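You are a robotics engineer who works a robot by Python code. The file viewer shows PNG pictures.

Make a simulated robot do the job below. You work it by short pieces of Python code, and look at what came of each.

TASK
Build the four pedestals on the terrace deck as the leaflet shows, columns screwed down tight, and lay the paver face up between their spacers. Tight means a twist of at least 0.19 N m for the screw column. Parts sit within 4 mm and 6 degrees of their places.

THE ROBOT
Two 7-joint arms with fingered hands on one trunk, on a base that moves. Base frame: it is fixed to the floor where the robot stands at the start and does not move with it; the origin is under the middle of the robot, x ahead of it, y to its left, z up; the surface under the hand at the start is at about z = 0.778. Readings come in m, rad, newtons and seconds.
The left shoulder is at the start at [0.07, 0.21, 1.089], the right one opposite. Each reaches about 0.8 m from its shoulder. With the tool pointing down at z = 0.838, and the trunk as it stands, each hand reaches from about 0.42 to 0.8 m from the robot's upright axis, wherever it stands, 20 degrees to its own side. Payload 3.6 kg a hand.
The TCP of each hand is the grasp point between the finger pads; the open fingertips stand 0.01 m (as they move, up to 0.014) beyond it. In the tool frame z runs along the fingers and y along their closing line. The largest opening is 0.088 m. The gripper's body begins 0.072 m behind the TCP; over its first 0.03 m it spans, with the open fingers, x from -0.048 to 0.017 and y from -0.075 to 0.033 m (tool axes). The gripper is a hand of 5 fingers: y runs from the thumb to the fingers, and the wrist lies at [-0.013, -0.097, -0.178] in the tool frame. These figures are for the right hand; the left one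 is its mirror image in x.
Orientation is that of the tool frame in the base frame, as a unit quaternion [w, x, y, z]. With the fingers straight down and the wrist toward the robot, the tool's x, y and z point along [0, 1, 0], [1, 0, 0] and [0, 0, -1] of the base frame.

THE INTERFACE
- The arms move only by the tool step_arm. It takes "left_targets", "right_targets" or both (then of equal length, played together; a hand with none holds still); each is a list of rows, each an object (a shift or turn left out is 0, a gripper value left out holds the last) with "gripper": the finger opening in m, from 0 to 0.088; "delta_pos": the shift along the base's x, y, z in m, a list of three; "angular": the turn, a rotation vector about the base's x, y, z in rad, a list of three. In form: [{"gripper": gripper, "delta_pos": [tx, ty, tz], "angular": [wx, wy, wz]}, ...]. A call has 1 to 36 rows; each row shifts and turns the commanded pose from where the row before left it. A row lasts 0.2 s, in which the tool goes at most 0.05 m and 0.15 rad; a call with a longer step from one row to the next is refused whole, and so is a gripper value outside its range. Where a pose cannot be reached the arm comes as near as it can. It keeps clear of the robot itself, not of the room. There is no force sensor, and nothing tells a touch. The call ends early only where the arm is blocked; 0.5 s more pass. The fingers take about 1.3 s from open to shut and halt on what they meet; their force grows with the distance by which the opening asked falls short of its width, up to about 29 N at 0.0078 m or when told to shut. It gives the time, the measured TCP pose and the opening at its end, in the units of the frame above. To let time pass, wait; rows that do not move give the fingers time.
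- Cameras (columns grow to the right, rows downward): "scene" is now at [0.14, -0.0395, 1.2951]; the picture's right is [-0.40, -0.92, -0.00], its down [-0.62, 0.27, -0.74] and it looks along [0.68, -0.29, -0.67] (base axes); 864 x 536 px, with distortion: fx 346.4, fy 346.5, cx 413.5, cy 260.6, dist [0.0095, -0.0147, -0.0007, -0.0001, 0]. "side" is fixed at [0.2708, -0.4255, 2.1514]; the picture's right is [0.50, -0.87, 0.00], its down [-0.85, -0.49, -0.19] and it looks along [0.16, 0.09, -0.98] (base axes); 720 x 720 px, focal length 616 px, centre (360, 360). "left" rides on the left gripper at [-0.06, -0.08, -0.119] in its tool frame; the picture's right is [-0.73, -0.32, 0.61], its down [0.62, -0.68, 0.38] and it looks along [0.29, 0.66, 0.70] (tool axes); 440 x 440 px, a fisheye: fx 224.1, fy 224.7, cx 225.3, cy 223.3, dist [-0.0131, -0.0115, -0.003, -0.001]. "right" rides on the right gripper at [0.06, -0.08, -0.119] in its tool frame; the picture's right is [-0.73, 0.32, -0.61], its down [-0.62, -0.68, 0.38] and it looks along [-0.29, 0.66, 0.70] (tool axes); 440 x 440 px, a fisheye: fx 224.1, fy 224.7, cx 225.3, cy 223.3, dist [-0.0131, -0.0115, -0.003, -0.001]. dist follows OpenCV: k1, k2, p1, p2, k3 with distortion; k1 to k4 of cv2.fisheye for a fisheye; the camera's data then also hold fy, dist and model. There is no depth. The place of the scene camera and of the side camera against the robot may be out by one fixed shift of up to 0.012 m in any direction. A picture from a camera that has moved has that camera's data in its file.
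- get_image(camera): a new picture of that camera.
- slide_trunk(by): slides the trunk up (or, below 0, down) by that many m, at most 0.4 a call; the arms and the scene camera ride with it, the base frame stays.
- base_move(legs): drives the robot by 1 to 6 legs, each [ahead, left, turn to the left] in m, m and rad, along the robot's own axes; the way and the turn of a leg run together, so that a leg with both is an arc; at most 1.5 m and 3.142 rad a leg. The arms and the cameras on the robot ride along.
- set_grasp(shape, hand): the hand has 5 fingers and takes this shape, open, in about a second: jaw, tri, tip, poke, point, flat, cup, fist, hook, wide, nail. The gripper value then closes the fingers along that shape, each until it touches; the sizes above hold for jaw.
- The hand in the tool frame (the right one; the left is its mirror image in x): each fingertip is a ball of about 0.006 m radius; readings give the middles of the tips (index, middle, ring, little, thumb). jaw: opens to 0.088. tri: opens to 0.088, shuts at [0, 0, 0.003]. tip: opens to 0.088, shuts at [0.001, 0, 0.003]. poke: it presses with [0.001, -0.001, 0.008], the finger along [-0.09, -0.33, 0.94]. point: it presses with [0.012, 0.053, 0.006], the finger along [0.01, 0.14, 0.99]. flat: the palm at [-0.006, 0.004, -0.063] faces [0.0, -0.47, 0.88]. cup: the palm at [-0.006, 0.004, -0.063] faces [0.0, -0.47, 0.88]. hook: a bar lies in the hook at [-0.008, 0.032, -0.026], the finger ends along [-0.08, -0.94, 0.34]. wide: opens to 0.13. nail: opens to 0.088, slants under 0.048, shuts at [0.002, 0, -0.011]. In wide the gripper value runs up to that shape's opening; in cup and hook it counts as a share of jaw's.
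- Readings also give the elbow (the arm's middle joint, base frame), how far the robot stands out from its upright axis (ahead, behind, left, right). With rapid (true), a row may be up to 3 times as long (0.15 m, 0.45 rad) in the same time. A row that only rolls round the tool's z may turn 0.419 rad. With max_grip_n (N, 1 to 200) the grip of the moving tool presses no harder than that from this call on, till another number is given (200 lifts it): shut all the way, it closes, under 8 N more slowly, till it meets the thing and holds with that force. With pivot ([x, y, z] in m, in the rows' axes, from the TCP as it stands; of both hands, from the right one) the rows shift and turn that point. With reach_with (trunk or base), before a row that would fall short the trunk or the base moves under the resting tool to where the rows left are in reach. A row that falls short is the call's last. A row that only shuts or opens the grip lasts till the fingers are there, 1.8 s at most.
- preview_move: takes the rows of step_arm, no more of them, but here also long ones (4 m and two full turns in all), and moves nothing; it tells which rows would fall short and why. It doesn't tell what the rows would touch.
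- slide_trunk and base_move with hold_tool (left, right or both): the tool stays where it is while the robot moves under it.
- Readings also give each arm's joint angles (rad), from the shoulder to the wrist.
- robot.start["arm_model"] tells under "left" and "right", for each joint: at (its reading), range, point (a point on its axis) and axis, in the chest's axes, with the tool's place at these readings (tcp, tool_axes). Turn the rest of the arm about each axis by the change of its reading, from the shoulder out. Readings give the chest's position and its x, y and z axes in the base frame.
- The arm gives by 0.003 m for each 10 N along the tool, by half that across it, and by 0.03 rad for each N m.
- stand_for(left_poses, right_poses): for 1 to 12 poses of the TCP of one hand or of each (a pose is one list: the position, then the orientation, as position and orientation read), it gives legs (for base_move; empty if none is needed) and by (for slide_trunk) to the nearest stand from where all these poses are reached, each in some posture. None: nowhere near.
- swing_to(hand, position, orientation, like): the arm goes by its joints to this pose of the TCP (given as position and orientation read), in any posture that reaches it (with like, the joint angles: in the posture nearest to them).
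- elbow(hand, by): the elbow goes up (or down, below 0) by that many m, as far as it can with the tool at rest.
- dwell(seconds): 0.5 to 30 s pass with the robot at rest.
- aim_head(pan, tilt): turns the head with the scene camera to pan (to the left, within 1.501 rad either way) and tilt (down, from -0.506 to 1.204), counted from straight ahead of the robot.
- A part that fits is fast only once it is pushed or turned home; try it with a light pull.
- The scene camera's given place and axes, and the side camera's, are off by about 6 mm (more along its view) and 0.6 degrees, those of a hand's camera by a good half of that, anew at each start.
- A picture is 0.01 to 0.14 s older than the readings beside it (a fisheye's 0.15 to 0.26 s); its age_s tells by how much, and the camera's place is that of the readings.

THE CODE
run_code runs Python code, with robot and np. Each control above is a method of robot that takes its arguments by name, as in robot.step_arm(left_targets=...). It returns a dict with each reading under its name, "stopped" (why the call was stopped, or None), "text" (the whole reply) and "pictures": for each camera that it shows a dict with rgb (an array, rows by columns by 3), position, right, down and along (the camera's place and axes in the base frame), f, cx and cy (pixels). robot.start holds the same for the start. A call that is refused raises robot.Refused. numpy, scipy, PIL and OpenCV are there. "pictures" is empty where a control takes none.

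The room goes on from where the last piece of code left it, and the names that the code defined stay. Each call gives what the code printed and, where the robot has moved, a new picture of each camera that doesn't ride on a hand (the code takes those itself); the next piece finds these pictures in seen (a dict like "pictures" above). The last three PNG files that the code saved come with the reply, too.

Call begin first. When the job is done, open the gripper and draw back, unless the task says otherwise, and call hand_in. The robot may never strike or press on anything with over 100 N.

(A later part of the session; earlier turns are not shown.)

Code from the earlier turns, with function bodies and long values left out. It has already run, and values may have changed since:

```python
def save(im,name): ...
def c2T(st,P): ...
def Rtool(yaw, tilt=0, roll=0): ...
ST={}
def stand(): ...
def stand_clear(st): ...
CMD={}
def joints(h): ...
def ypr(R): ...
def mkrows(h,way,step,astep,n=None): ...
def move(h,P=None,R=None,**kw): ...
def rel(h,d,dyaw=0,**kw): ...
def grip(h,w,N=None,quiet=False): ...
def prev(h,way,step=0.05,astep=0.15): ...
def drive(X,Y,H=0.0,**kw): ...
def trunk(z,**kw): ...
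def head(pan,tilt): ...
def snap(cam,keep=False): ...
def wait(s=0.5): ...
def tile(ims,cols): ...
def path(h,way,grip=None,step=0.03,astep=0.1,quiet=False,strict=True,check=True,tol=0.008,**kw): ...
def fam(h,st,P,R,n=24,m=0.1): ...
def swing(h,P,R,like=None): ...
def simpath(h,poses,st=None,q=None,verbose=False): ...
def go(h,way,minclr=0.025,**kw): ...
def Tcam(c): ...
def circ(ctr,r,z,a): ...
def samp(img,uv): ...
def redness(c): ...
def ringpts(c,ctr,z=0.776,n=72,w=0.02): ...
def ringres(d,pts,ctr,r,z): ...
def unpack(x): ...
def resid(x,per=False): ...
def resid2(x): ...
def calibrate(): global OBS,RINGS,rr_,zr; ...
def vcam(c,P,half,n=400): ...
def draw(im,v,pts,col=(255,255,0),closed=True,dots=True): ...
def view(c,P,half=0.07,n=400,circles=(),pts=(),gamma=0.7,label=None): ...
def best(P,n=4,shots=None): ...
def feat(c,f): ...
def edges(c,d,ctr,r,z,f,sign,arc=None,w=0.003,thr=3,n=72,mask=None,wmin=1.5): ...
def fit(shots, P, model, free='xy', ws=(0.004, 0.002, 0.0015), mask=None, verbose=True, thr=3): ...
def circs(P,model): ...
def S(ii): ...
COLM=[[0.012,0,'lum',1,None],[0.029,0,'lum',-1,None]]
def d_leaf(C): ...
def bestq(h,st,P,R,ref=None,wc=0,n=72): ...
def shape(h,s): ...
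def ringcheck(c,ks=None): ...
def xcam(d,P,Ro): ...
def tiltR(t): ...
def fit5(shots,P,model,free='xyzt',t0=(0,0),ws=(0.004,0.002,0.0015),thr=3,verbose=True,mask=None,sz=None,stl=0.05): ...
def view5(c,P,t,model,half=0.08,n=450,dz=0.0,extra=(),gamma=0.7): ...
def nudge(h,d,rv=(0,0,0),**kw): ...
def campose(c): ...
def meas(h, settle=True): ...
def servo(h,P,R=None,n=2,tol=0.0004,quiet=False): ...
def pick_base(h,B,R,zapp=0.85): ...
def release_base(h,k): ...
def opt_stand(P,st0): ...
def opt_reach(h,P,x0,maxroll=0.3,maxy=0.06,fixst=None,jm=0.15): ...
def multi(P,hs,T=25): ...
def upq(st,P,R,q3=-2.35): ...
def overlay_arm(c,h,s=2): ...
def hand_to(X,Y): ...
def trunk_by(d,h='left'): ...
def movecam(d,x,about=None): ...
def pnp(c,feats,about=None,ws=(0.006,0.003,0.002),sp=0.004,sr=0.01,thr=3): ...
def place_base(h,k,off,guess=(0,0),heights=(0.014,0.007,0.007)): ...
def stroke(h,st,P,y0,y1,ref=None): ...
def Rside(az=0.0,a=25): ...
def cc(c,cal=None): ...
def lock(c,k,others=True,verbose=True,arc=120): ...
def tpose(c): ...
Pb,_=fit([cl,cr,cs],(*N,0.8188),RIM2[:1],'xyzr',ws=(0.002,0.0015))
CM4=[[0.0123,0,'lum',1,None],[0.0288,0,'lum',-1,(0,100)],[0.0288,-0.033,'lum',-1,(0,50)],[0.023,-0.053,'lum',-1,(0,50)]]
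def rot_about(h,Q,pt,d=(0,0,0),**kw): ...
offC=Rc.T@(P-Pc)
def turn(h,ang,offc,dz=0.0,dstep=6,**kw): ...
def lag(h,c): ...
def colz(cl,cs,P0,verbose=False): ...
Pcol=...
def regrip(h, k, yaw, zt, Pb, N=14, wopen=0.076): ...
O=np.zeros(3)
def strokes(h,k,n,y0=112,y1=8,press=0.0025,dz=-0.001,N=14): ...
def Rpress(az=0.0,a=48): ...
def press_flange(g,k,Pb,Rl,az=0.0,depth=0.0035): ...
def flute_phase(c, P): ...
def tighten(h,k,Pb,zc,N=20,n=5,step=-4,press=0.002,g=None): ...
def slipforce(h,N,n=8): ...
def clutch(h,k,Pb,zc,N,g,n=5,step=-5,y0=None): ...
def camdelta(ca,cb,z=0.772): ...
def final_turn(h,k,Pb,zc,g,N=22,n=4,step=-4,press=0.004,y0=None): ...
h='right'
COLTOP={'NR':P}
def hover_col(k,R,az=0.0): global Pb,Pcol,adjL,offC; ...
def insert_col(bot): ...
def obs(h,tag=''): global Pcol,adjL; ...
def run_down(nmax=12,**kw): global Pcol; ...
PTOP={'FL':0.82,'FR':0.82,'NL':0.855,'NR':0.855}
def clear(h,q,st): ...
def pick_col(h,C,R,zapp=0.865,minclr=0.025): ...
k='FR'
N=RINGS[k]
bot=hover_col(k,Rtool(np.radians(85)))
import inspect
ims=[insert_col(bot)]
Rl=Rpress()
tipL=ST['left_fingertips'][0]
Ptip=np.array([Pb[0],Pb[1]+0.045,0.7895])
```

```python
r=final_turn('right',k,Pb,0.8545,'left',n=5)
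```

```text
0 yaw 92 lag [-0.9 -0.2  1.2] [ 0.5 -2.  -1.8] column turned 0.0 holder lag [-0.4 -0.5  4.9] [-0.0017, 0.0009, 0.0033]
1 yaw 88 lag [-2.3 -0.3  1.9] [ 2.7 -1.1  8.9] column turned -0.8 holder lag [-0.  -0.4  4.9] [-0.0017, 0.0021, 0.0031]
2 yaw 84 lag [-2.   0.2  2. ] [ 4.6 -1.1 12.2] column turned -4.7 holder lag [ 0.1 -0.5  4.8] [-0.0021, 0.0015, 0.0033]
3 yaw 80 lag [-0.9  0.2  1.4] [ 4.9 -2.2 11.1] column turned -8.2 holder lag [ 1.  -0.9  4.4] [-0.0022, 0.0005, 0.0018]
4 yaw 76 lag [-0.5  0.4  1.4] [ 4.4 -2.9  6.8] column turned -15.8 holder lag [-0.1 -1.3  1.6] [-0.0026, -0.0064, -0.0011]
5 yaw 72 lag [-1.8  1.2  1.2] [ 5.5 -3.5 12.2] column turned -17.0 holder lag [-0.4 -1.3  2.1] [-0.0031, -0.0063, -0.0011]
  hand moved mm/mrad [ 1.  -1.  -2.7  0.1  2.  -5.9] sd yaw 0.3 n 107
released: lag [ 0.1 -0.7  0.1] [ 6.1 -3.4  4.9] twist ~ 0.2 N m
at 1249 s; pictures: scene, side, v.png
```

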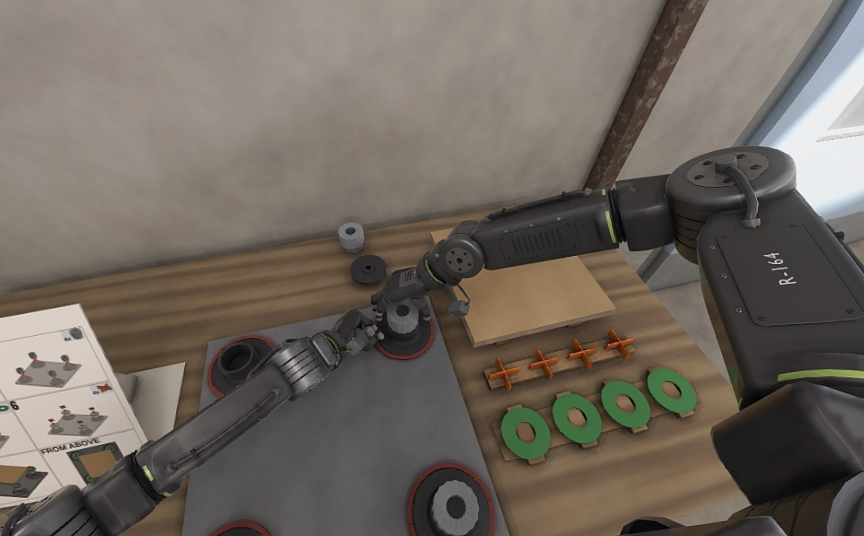

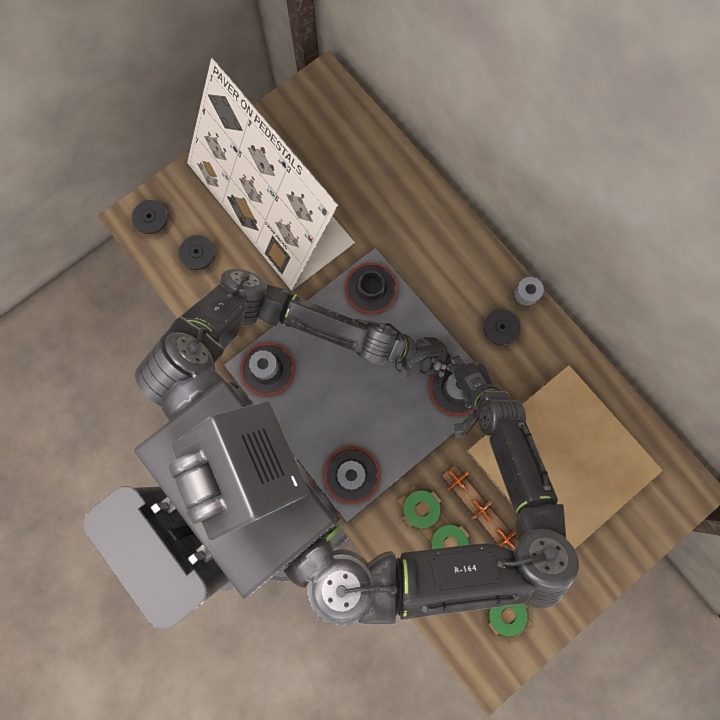

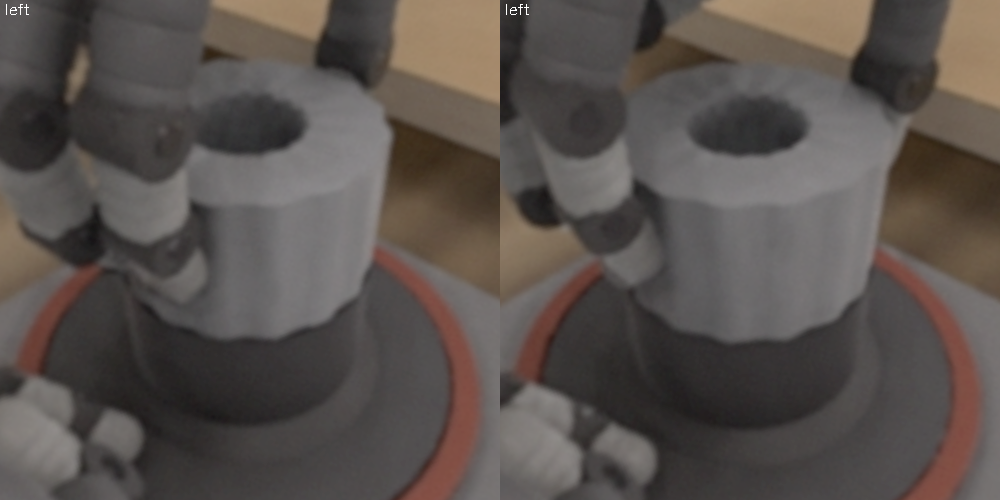

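```python
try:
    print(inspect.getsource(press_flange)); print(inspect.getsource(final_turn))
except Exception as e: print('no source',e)
print(np.round(ST['left_fingertips'],4), tipL)
rel('left',(0,.004,.012))
wait(0.6)
print(np.round(ST['left_fingertips'],4))
turn(h,92-ypr(CMD[h][1])[0],O)
press_flange('left',k,Pb,Rl,depth=0.004)
c=snap('left'); c2=snap('right')
save(tile([view(c,np.array([Pb[0],Pb[1]+0.02,0.80]),0.08,500),view(c2,np.array([Pb[0],Pb[1]+0.02,0.80]),0.08,500)]))
```

```text
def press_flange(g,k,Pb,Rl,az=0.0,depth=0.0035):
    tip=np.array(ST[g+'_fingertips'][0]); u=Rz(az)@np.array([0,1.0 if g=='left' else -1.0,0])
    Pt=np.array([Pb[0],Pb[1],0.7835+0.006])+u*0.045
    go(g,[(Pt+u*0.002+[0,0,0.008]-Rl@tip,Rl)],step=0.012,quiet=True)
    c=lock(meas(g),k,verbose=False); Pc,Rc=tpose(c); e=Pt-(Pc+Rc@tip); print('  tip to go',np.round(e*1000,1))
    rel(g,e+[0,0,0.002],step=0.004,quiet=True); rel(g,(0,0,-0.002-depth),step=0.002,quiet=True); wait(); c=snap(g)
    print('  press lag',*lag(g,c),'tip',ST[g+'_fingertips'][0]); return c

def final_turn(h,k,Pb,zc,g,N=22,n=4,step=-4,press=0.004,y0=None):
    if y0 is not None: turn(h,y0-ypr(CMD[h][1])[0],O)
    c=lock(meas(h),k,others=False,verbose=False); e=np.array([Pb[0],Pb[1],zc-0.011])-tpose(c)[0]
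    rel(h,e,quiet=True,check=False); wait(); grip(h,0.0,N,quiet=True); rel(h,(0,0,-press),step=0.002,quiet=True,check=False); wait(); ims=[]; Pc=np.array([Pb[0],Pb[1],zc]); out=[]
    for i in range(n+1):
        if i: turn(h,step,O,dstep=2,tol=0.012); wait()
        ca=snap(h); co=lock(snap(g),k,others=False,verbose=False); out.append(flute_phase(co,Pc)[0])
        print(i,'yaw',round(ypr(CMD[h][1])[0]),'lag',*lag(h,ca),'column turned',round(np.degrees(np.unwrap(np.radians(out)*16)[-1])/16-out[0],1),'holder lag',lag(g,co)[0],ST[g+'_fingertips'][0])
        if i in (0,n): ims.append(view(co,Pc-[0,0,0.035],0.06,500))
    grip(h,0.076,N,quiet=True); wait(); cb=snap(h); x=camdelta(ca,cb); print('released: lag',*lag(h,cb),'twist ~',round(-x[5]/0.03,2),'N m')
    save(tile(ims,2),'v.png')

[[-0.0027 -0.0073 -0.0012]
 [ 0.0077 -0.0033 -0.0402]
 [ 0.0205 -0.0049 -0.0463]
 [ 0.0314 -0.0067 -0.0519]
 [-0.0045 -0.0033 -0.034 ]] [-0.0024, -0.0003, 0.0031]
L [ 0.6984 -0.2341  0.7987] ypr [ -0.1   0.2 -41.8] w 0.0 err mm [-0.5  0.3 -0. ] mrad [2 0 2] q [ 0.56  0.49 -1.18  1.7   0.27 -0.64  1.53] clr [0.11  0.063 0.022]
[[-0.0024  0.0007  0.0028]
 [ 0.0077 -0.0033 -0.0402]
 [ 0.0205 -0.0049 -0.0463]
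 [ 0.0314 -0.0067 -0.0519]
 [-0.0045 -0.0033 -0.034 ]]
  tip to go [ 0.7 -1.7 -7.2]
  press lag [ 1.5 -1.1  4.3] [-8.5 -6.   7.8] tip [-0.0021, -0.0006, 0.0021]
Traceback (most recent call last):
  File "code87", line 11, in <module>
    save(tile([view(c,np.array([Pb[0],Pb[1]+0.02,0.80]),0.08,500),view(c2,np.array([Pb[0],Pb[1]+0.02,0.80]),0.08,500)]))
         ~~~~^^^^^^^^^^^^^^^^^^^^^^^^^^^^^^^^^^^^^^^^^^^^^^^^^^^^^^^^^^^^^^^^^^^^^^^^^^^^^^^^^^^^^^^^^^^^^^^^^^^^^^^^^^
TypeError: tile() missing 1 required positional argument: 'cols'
at 1255 s; pictures: scene, side
```

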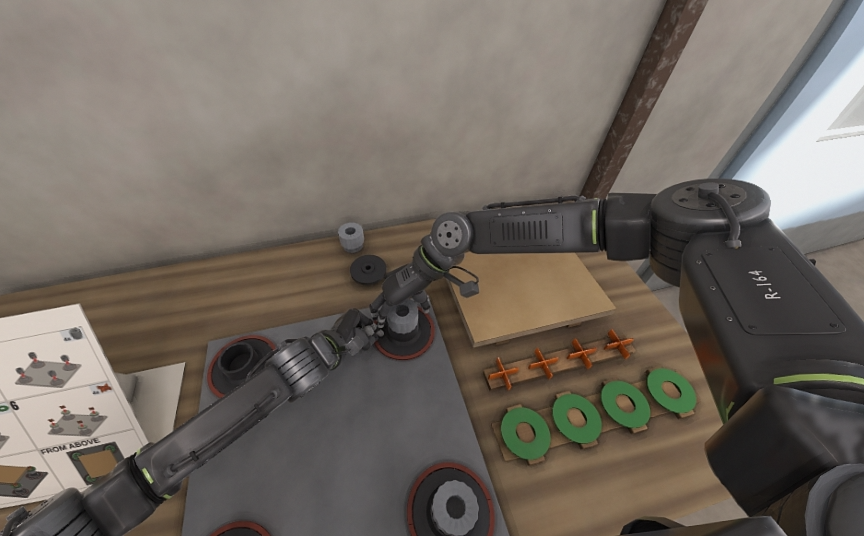

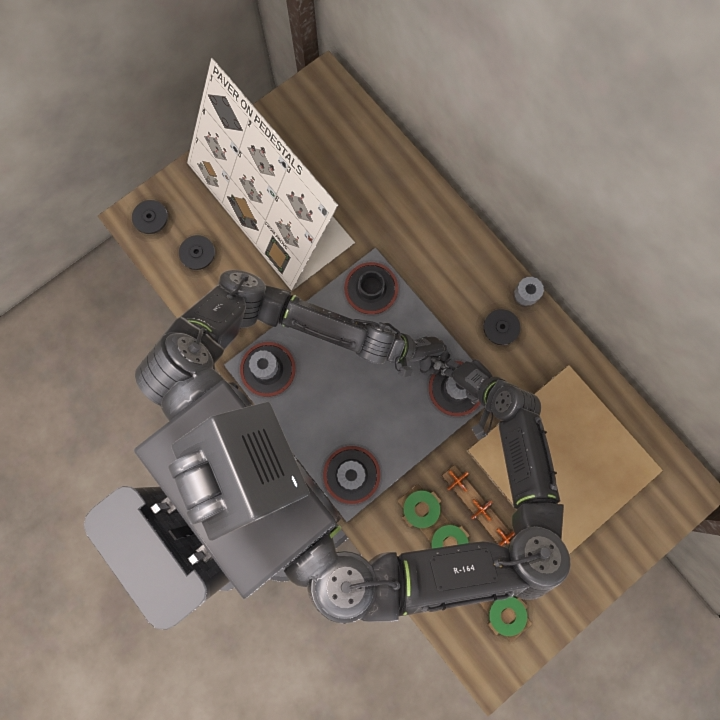

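```python
r=final_turn('right',k,Pb,0.8545,'left',n=3,N=26,press=0.006)
```

```text
0 yaw 92 lag [-0.1  0.4  4.3] [-0.4 -0.6 -0.7] column turned 0.0 holder lag [0.3 1.1 2.2] [-0.0026, -0.0057, -0.0004]
1 yaw 88 lag [0.4 0.8 5.3] [ 1.  -3.4  2.8] column turned -0.1 holder lag [0.7 1.  1.8] [-0.0031, -0.0065, -0.0008]
2 yaw 84 lag [-0.6  1.6  4.6] [-3.  -4.5 11.8] column turned -2.5 holder lag [ 1.2 -0.9  0.1] [-0.0029, -0.0051, -0.001]
3 yaw 80 lag [-0.  -0.2  4.9] [ 3.4 -2.8 11.7] column turned -7.7 holder lag [ 0.9 -0.6  0.3] [-0.003, -0.0071, -0.0007]
  hand moved mm/mrad [  0.6  -0.8  -5.2  -0.4   3.7 -11.5] sd yaw 0.3 n 109
released: lag [-0.2  0.4  0.5] [ 3.6  2.  -1.2] twist ~ 0.38 N m
at 1268 s; pictures: scene, side, v.png
```

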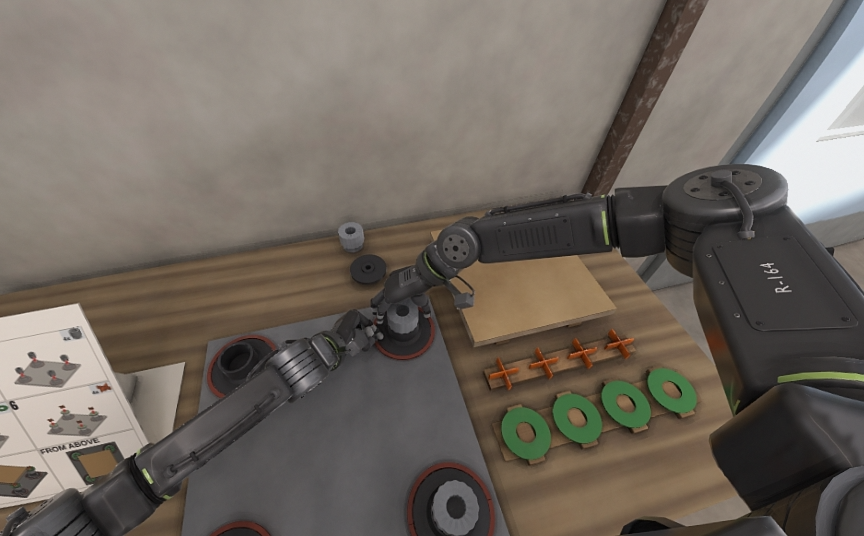

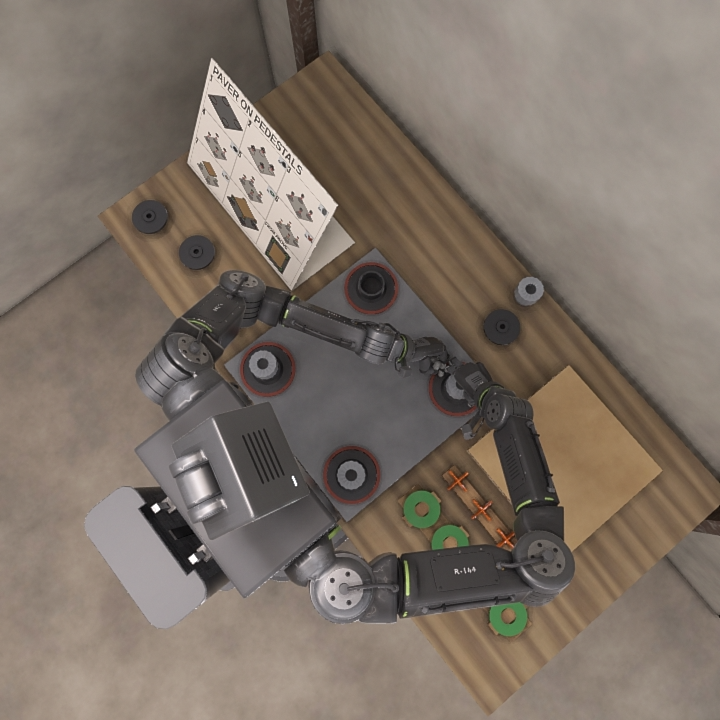

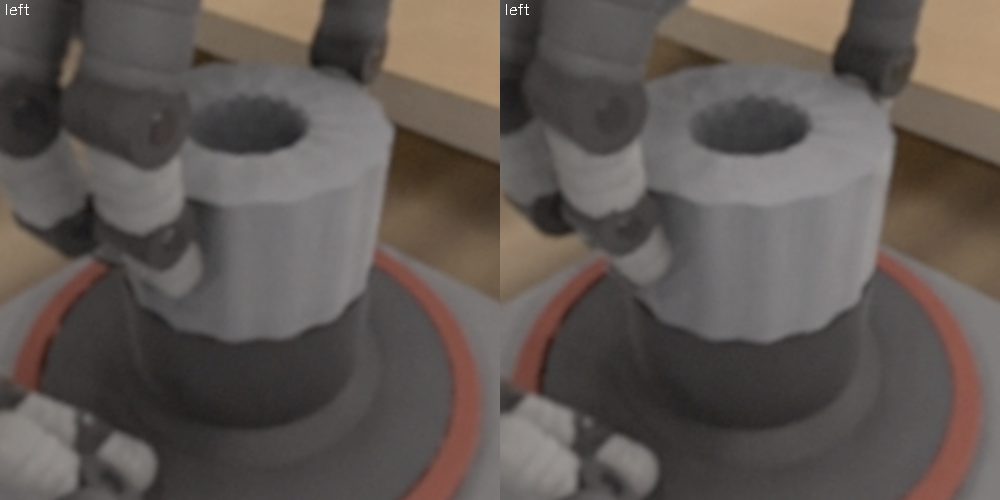

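```python
rel('left',(0,.004,.012))
go('left',[(np.array([N[0],N[1]+0.14,0.9]),Rpress())])
rel(h,(0,0,.06))
cl=lock(meas('left'),k); cr=lock(meas('right'),k)
print(CM4,COLM)
print(fit5([cl,cr],Pcol.copy(),CM4))
```

```text
L [ 0.6965 -0.2352  0.7994] ypr [  0.4   0.1 -42.1] w 0.0 err mm [-0.7 -1.2  0.5] mrad [-3 -2 10] q [ 0.56  0.5  -1.18  1.71  0.25 -0.64  1.56] clr [0.112 0.063 0.023]
L [ 0.6989 -0.1472  0.899 ] ypr [  0.4  -0.3 -42.2] w 0.0 err mm [ 0.4 -1.5 -1. ] mrad [-3 -5  6] q [ 0.7   0.83 -1.13  2.03  0.55 -0.72  1.51] clr [0.1   0.132 0.124]
R [ 0.6999 -0.2876  0.8974] ypr [80.1 -0.5 -0.1] w 0.0751 err mm [ 1.9 -0.6 -0.5] mrad [ 2  2 -2] q [ 1.6   0.75 -2.01  1.75  1.94 -0.58 -0.68] clr [0.356 0.168 0.147]
  lock left [-0.3  1.  -1.1  1.6  0.6 -0.8] [48, 24, 22]
  lock right [1.1 0.  0.9 2.3 0.3 1.3] [44, 24, 36, 36, 8]
[[0.0123, 0, 'lum', 1, None], [0.0288, 0, 'lum', -1, (0, 100)], [0.0288, -0.033, 'lum', -1, (0, 50)], [0.023, -0.053, 'lum', -1, (0, 50)]] [[0.012, 0, 'lum', 1, None], [0.029, 0, 'lum', -1, None]]
  P [ 0.6977 -0.286   0.8538] tilt deg [0.8 0.2] n 272 inl 224 med 0.25
(array([ 0.6977, -0.286 ,  0.8538]), array([0.0141, 0.0028]))
at 1272 s; pictures: scene, side
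```

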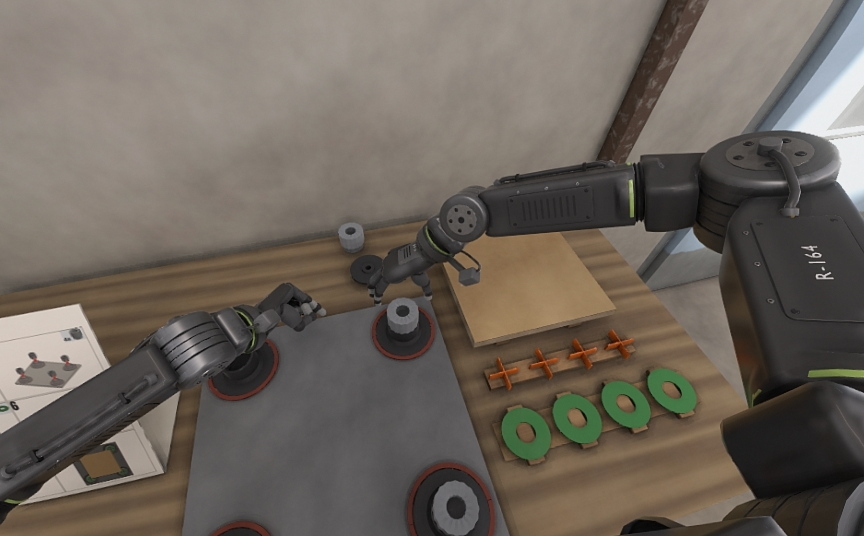

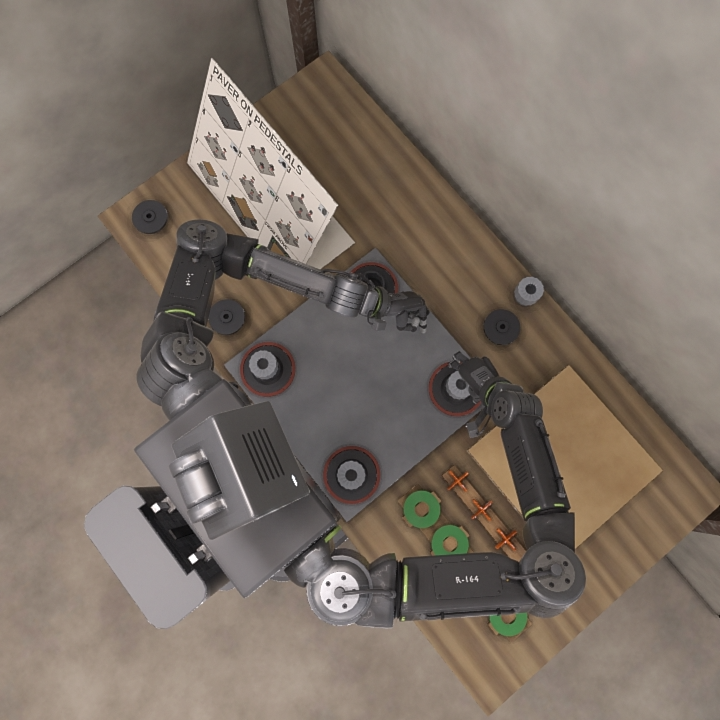

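```python
COLTOP['FR']=np.array([0.6979,-0.2864,0.8543]); PTOP['FR']=0.855; print(COLTOP,PTOP)
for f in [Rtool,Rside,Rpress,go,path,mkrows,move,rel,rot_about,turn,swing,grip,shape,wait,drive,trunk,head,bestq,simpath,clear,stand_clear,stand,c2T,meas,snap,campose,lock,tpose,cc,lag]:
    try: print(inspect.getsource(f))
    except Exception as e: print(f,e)
```

```text
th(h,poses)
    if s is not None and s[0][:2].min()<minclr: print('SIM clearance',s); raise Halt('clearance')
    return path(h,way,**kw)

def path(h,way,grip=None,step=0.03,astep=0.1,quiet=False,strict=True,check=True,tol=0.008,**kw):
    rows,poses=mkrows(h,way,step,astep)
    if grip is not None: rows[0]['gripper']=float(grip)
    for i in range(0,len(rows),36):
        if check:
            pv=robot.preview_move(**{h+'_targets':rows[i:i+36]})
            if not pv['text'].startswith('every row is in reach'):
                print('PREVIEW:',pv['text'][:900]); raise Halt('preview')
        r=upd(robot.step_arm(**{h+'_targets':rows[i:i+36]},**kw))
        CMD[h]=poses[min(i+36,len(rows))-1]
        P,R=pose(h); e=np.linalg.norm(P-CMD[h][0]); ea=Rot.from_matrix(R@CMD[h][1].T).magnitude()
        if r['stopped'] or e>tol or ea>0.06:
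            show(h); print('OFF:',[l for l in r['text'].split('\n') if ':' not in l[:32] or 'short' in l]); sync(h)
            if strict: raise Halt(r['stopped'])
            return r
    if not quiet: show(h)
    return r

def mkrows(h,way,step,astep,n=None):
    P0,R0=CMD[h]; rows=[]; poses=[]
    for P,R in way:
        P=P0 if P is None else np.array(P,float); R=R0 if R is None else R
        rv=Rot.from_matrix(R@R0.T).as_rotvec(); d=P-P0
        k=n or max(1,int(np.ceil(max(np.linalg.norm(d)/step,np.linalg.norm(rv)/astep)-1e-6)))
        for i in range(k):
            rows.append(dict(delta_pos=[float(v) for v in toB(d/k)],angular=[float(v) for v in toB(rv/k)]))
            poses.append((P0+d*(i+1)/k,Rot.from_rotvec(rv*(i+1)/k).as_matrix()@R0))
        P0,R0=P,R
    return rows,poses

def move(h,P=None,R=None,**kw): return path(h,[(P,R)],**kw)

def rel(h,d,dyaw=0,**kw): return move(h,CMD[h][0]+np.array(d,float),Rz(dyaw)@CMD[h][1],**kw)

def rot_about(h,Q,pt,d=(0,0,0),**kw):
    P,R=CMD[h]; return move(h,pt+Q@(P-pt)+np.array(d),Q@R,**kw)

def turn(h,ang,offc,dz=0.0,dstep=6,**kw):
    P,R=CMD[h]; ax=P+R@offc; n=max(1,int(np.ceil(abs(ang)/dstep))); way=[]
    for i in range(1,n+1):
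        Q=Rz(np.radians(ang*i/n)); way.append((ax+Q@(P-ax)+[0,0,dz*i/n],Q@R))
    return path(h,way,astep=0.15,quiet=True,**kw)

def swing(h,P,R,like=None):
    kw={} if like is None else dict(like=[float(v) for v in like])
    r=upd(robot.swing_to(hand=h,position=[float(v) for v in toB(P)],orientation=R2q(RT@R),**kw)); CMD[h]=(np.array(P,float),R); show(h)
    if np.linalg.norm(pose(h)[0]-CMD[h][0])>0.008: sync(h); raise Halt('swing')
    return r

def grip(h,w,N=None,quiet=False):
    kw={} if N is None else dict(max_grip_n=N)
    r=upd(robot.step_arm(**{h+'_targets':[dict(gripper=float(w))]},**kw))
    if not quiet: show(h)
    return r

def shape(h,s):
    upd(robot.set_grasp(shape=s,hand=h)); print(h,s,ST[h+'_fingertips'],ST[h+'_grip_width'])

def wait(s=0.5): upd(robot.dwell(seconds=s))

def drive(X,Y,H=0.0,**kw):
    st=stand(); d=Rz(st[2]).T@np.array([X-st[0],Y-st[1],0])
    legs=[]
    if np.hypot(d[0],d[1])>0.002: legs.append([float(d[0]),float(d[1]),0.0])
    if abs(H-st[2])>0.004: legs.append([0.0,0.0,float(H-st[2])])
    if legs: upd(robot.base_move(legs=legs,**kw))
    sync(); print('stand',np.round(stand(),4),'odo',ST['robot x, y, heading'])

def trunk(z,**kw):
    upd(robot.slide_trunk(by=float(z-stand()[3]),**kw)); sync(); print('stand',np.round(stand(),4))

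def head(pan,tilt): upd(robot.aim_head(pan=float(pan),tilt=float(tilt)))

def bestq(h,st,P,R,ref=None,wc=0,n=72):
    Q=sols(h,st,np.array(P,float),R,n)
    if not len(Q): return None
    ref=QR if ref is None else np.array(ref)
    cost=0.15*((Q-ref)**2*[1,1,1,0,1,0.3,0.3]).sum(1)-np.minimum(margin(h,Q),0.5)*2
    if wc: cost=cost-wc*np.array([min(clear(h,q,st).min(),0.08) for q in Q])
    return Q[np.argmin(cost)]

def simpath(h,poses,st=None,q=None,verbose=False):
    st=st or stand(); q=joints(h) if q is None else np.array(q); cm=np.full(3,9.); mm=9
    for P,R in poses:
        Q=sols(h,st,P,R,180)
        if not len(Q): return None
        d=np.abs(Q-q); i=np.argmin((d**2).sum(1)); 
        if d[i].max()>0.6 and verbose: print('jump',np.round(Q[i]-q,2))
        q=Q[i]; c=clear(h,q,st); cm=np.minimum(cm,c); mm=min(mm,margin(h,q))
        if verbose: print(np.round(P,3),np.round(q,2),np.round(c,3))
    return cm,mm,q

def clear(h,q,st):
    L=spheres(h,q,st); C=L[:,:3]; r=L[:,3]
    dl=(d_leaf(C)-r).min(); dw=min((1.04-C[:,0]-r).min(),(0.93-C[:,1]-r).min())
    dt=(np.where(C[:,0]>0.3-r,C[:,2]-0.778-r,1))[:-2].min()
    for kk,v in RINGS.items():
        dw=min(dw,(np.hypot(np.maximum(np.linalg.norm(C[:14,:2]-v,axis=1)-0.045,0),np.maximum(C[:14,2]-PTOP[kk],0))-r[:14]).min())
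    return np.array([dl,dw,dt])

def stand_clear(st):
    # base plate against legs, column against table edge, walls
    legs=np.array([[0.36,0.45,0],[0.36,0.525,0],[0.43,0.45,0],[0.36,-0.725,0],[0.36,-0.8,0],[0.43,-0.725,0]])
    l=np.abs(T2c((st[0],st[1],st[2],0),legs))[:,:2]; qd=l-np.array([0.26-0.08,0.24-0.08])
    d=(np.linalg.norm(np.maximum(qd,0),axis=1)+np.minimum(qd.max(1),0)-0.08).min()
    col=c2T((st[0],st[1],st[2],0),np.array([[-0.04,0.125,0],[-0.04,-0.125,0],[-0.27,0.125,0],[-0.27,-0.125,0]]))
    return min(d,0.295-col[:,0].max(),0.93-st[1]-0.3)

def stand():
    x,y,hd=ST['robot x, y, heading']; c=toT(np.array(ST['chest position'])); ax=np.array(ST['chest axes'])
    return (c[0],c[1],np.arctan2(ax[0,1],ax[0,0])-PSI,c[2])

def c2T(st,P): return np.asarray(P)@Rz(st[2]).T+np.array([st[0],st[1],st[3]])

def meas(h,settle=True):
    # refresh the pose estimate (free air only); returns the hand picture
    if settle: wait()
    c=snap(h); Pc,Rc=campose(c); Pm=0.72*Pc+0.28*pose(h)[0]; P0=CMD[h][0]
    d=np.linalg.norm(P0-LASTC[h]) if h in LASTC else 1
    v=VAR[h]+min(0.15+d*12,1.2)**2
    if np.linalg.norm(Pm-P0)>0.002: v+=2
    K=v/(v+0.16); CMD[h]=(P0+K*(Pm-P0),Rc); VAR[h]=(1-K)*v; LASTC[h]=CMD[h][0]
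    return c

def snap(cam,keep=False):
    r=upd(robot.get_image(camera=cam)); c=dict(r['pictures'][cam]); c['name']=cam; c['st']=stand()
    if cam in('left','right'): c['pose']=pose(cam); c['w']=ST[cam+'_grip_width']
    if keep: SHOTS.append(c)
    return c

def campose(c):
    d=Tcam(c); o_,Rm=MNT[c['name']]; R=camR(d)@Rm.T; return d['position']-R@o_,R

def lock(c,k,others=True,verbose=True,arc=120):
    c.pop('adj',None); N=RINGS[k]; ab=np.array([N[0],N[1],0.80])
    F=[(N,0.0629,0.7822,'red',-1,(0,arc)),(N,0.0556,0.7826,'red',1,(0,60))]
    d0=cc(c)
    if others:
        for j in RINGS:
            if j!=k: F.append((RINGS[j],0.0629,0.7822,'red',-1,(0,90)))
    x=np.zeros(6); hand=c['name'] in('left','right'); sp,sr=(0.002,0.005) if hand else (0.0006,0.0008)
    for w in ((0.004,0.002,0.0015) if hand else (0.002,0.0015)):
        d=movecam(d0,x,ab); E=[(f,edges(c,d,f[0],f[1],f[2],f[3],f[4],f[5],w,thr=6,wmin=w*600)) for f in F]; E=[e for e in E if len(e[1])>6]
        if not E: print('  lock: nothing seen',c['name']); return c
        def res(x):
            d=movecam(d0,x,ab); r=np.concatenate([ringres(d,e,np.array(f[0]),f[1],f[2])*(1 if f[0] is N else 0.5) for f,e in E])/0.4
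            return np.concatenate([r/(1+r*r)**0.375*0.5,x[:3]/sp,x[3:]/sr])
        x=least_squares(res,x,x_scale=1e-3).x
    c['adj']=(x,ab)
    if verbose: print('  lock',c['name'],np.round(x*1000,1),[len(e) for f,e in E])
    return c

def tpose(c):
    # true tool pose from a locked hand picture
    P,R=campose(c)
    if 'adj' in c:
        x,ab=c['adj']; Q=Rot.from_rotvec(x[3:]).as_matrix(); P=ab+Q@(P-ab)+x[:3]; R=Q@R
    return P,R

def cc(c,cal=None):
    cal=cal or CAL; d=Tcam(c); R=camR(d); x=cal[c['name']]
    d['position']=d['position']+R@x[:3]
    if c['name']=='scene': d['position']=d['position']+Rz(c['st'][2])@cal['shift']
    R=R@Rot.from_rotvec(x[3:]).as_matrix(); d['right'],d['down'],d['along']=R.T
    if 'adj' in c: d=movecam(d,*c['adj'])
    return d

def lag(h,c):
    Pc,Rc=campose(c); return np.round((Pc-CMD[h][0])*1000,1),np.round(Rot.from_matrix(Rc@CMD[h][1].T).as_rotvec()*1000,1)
at 1272 s; pictures: none, as the robot has not moved
```

```python
st=stand()
go('left',[((0.68,-0.12,1.05),Rpress()),(c2T(st,(0.45,0.15,-0.03)),Rtool(-0.6)),(c2T(st,(0.42,0.3,0)),Rtool(-0.4))])
go('right',[((0.70,-0.287,0.96),CMD['right'][1]),((0.70,-0.32,0.97),Rtool(0.15))])
st2=(0.27,-0.08,0,1.16); print(stand_clear(st2),clear('left',joints('left'),st2),clear('right',joints('right'),st2))
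```

```text
L [0.6313 0.1043 1.198 ] ypr [-22.9  -0.2  -0.3] w 0.0 err mm [-0.1 -0.1 -0.9] mrad [-7 -1  0] q [ 2.12  1.43 -1.53  2.1   1.75 -1.41  0.33] clr [0.178 0.3   0.368]
R [ 0.7012 -0.3209  0.9705] ypr [8.5 0.3 0.1] w 0.0751 err mm [ 1.2 -0.9  0.5] mrad [ 1  6 -1] q [ 1.83  0.8  -2.04  2.16  0.88 -1.07  1.46] clr [0.393 0.208 0.221]
0.06499999999999997 [0.1376 0.2812 0.3287] [0.2646 0.1675 0.1818]
at 1281 s; pictures: scene, side
```

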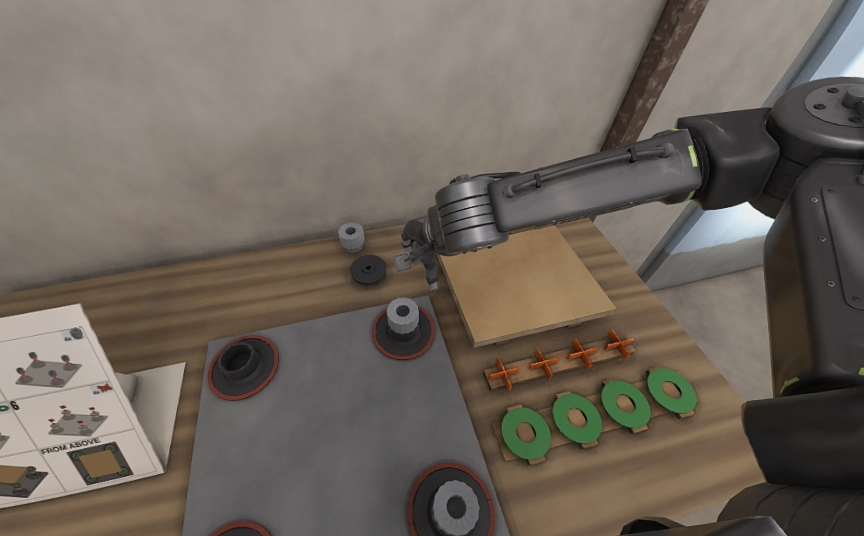

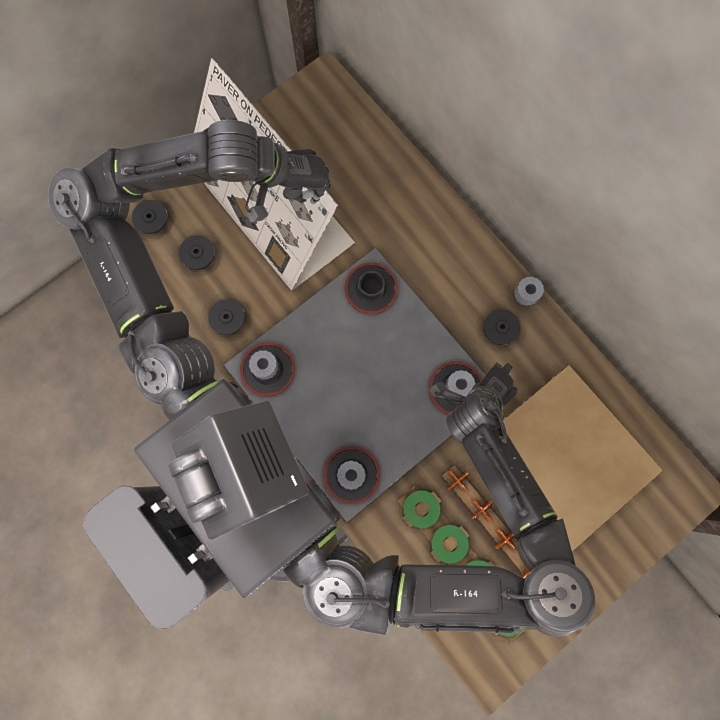

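```python
drive(0.27,-0.08,0); trunk(1.16)
C1=np.array([0.9723,-0.2195,0.8139]); R=Rtool(0.15); h='right'
grip(h,0.074,14); meas(h)
way=[((0.90,-0.22,0.90),R),((C1[0]-0.012,C1[1],0.865),R),((C1[0],C1[1],0.835),R),((C1[0],C1[1],0.801),R)]
print(simpath(h,mkrows(h,way,.03,.1)[1],verbose=True))
print(robot.preview_move(right_targets=mkrows(h,way,.03,.1)[0])['text'][:400])
```

```text
stand [ 0.269  -0.08   -0.0026  1.1982] odo [0.2207, -0.173, -0.371]
stand [ 0.2693 -0.079  -0.0026  1.162 ]
R [ 0.7574 -0.2055  0.9329] ypr [8.1 0.4 0. ] w 0.0737 err mm [0.2 0.1 0. ] mrad [0 4 0] q [ 1.83  0.79 -2.04  2.16  0.88 -1.07  1.46] clr [0.264 0.169 0.184]
[ 0.785 -0.209  0.927] [ 1.82  0.76 -2.06  2.04  0.91 -0.99  1.4 ] [0.266 0.162 0.176]
[ 0.814 -0.212  0.92 ] [ 1.78  0.73 -2.05  1.92  0.94 -0.94  1.33] [0.268 0.157 0.169]
[ 0.843 -0.214  0.913] [ 1.75  0.69 -2.03  1.79  0.98 -0.89  1.25] [0.273 0.128 0.163]
[ 0.871 -0.217  0.907] [ 1.71  0.64 -2.01  1.65  1.03 -0.84  1.16] [0.281 0.099 0.156]
[ 0.9  -0.22  0.9 ] [ 1.67  0.59 -2.    1.5   1.1  -0.79  1.05] [0.291 0.07  0.149]
[ 0.92  -0.22   0.888] [ 1.63  0.54 -1.98  1.37  1.14 -0.75  0.98] [0.297 0.05  0.138]
[ 0.94  -0.22   0.877] [ 1.58  0.48 -1.97  1.23  1.19 -0.71  0.89] [0.303 0.03  0.126]
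[ 0.96  -0.22   0.865] [ 1.54  0.41 -1.95  1.07  1.27 -0.68  0.77] [0.311 0.01  0.114]
[ 0.966 -0.22   0.85 ] [ 1.5   0.38 -1.95  1.    1.29 -0.65  0.73] [0.312 0.004 0.099]
[ 0.972 -0.22   0.835] [ 1.46  0.34 -1.94  0.91  1.32 -0.62  0.68] [ 0.314 -0.002  0.084]
[ 0.972 -0.22   0.818] [ 1.42  0.32 -1.94  0.87  1.32 -0.6   0.66] [ 0.313 -0.002  0.067]
[ 0.972 -0.22   0.801] [ 1.38  0.3  -1.94  0.81  1.33 -0.57  0.64] [ 0.312 -0.002  0.05 ]
(array([ 0.2661, -0.002 ,  0.0505]), np.float64(0.41926138997291584), array([ 1.3822,  0.2955, -1.9359,  0.8115,  1.3264, -0.5675,  0.6416]))
every row is in reach
right fingertips at the last pose, as now bent (base frame): [[0.87, -0.558, 0.798], [0.868, -0.573, 0.797], [0.817, -0.576, 0.848], [0.814, -0.584, 0.853], [0.786, -0.547, 0.798]]
at 1285 s; pictures: scene, side
```

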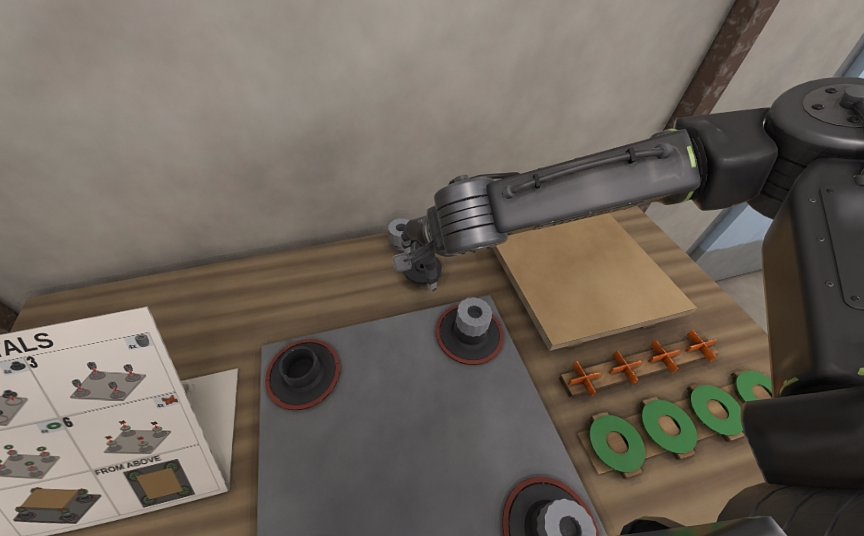

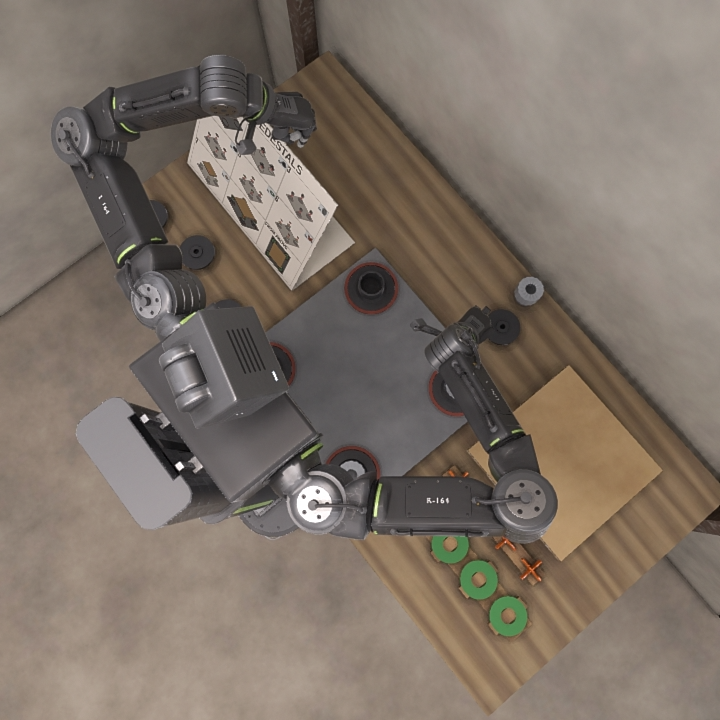

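```python
go(h,[((0.90,-0.22,0.90),R)],quiet=True)
c=pick_col(h,C1,R,minclr=-0.01)
```

```text
P [ 0.972  -0.2203  0.8139] n 139 inl 95 med px 0.42 
  seen - map [-0.3 -0.8  0. ]
  P [ 0.9716 -0.2197  0.8139] n 72 inl 37 med px 0.58 
R [ 0.9728 -0.2185  0.8018] ypr [8.6 0.  0.2] w 0.0735 err mm [1.2 1.2 0.8] mrad [3 1 0] q [ 1.4   0.28 -1.99  0.81  1.36 -0.55  0.66] clr [ 0.311 -0.004  0.052]
  P [ 0.9718 -0.2191  0.8139] n 54 inl 42 med px 0.29 
  column - tcp [-1.1  1.1 13.5]
R [ 0.9735 -0.2186  0.8014] ypr [8.6 0.  0.2] w 0.0509 err mm [2.1 0.3 0.9] mrad [2 1 0] q [ 1.4   0.29 -1.99  0.82  1.35 -0.55  0.67] clr [ 0.31  -0.002  0.051]
[[0.008, 0.0296, 0.0026], [-0.007, 0.0315, 0.0029], [-0.0213, -0.0058, -0.053], [-0.0295, -0.0073, -0.0562], [-0.0005, -0.0324, 0.0028]]
R [ 0.9629 -0.2192  0.8675] ypr [ 8.6 -0.1  0.1] w 0.0502 err mm [ 1.5 -0.3  1. ] mrad [ 1 -1  0] q [ 1.55  0.4  -1.98  1.07  1.28 -0.66  0.79] clr [0.309 0.008 0.117]
at 1298 s; pictures: scene, side, v.png
```

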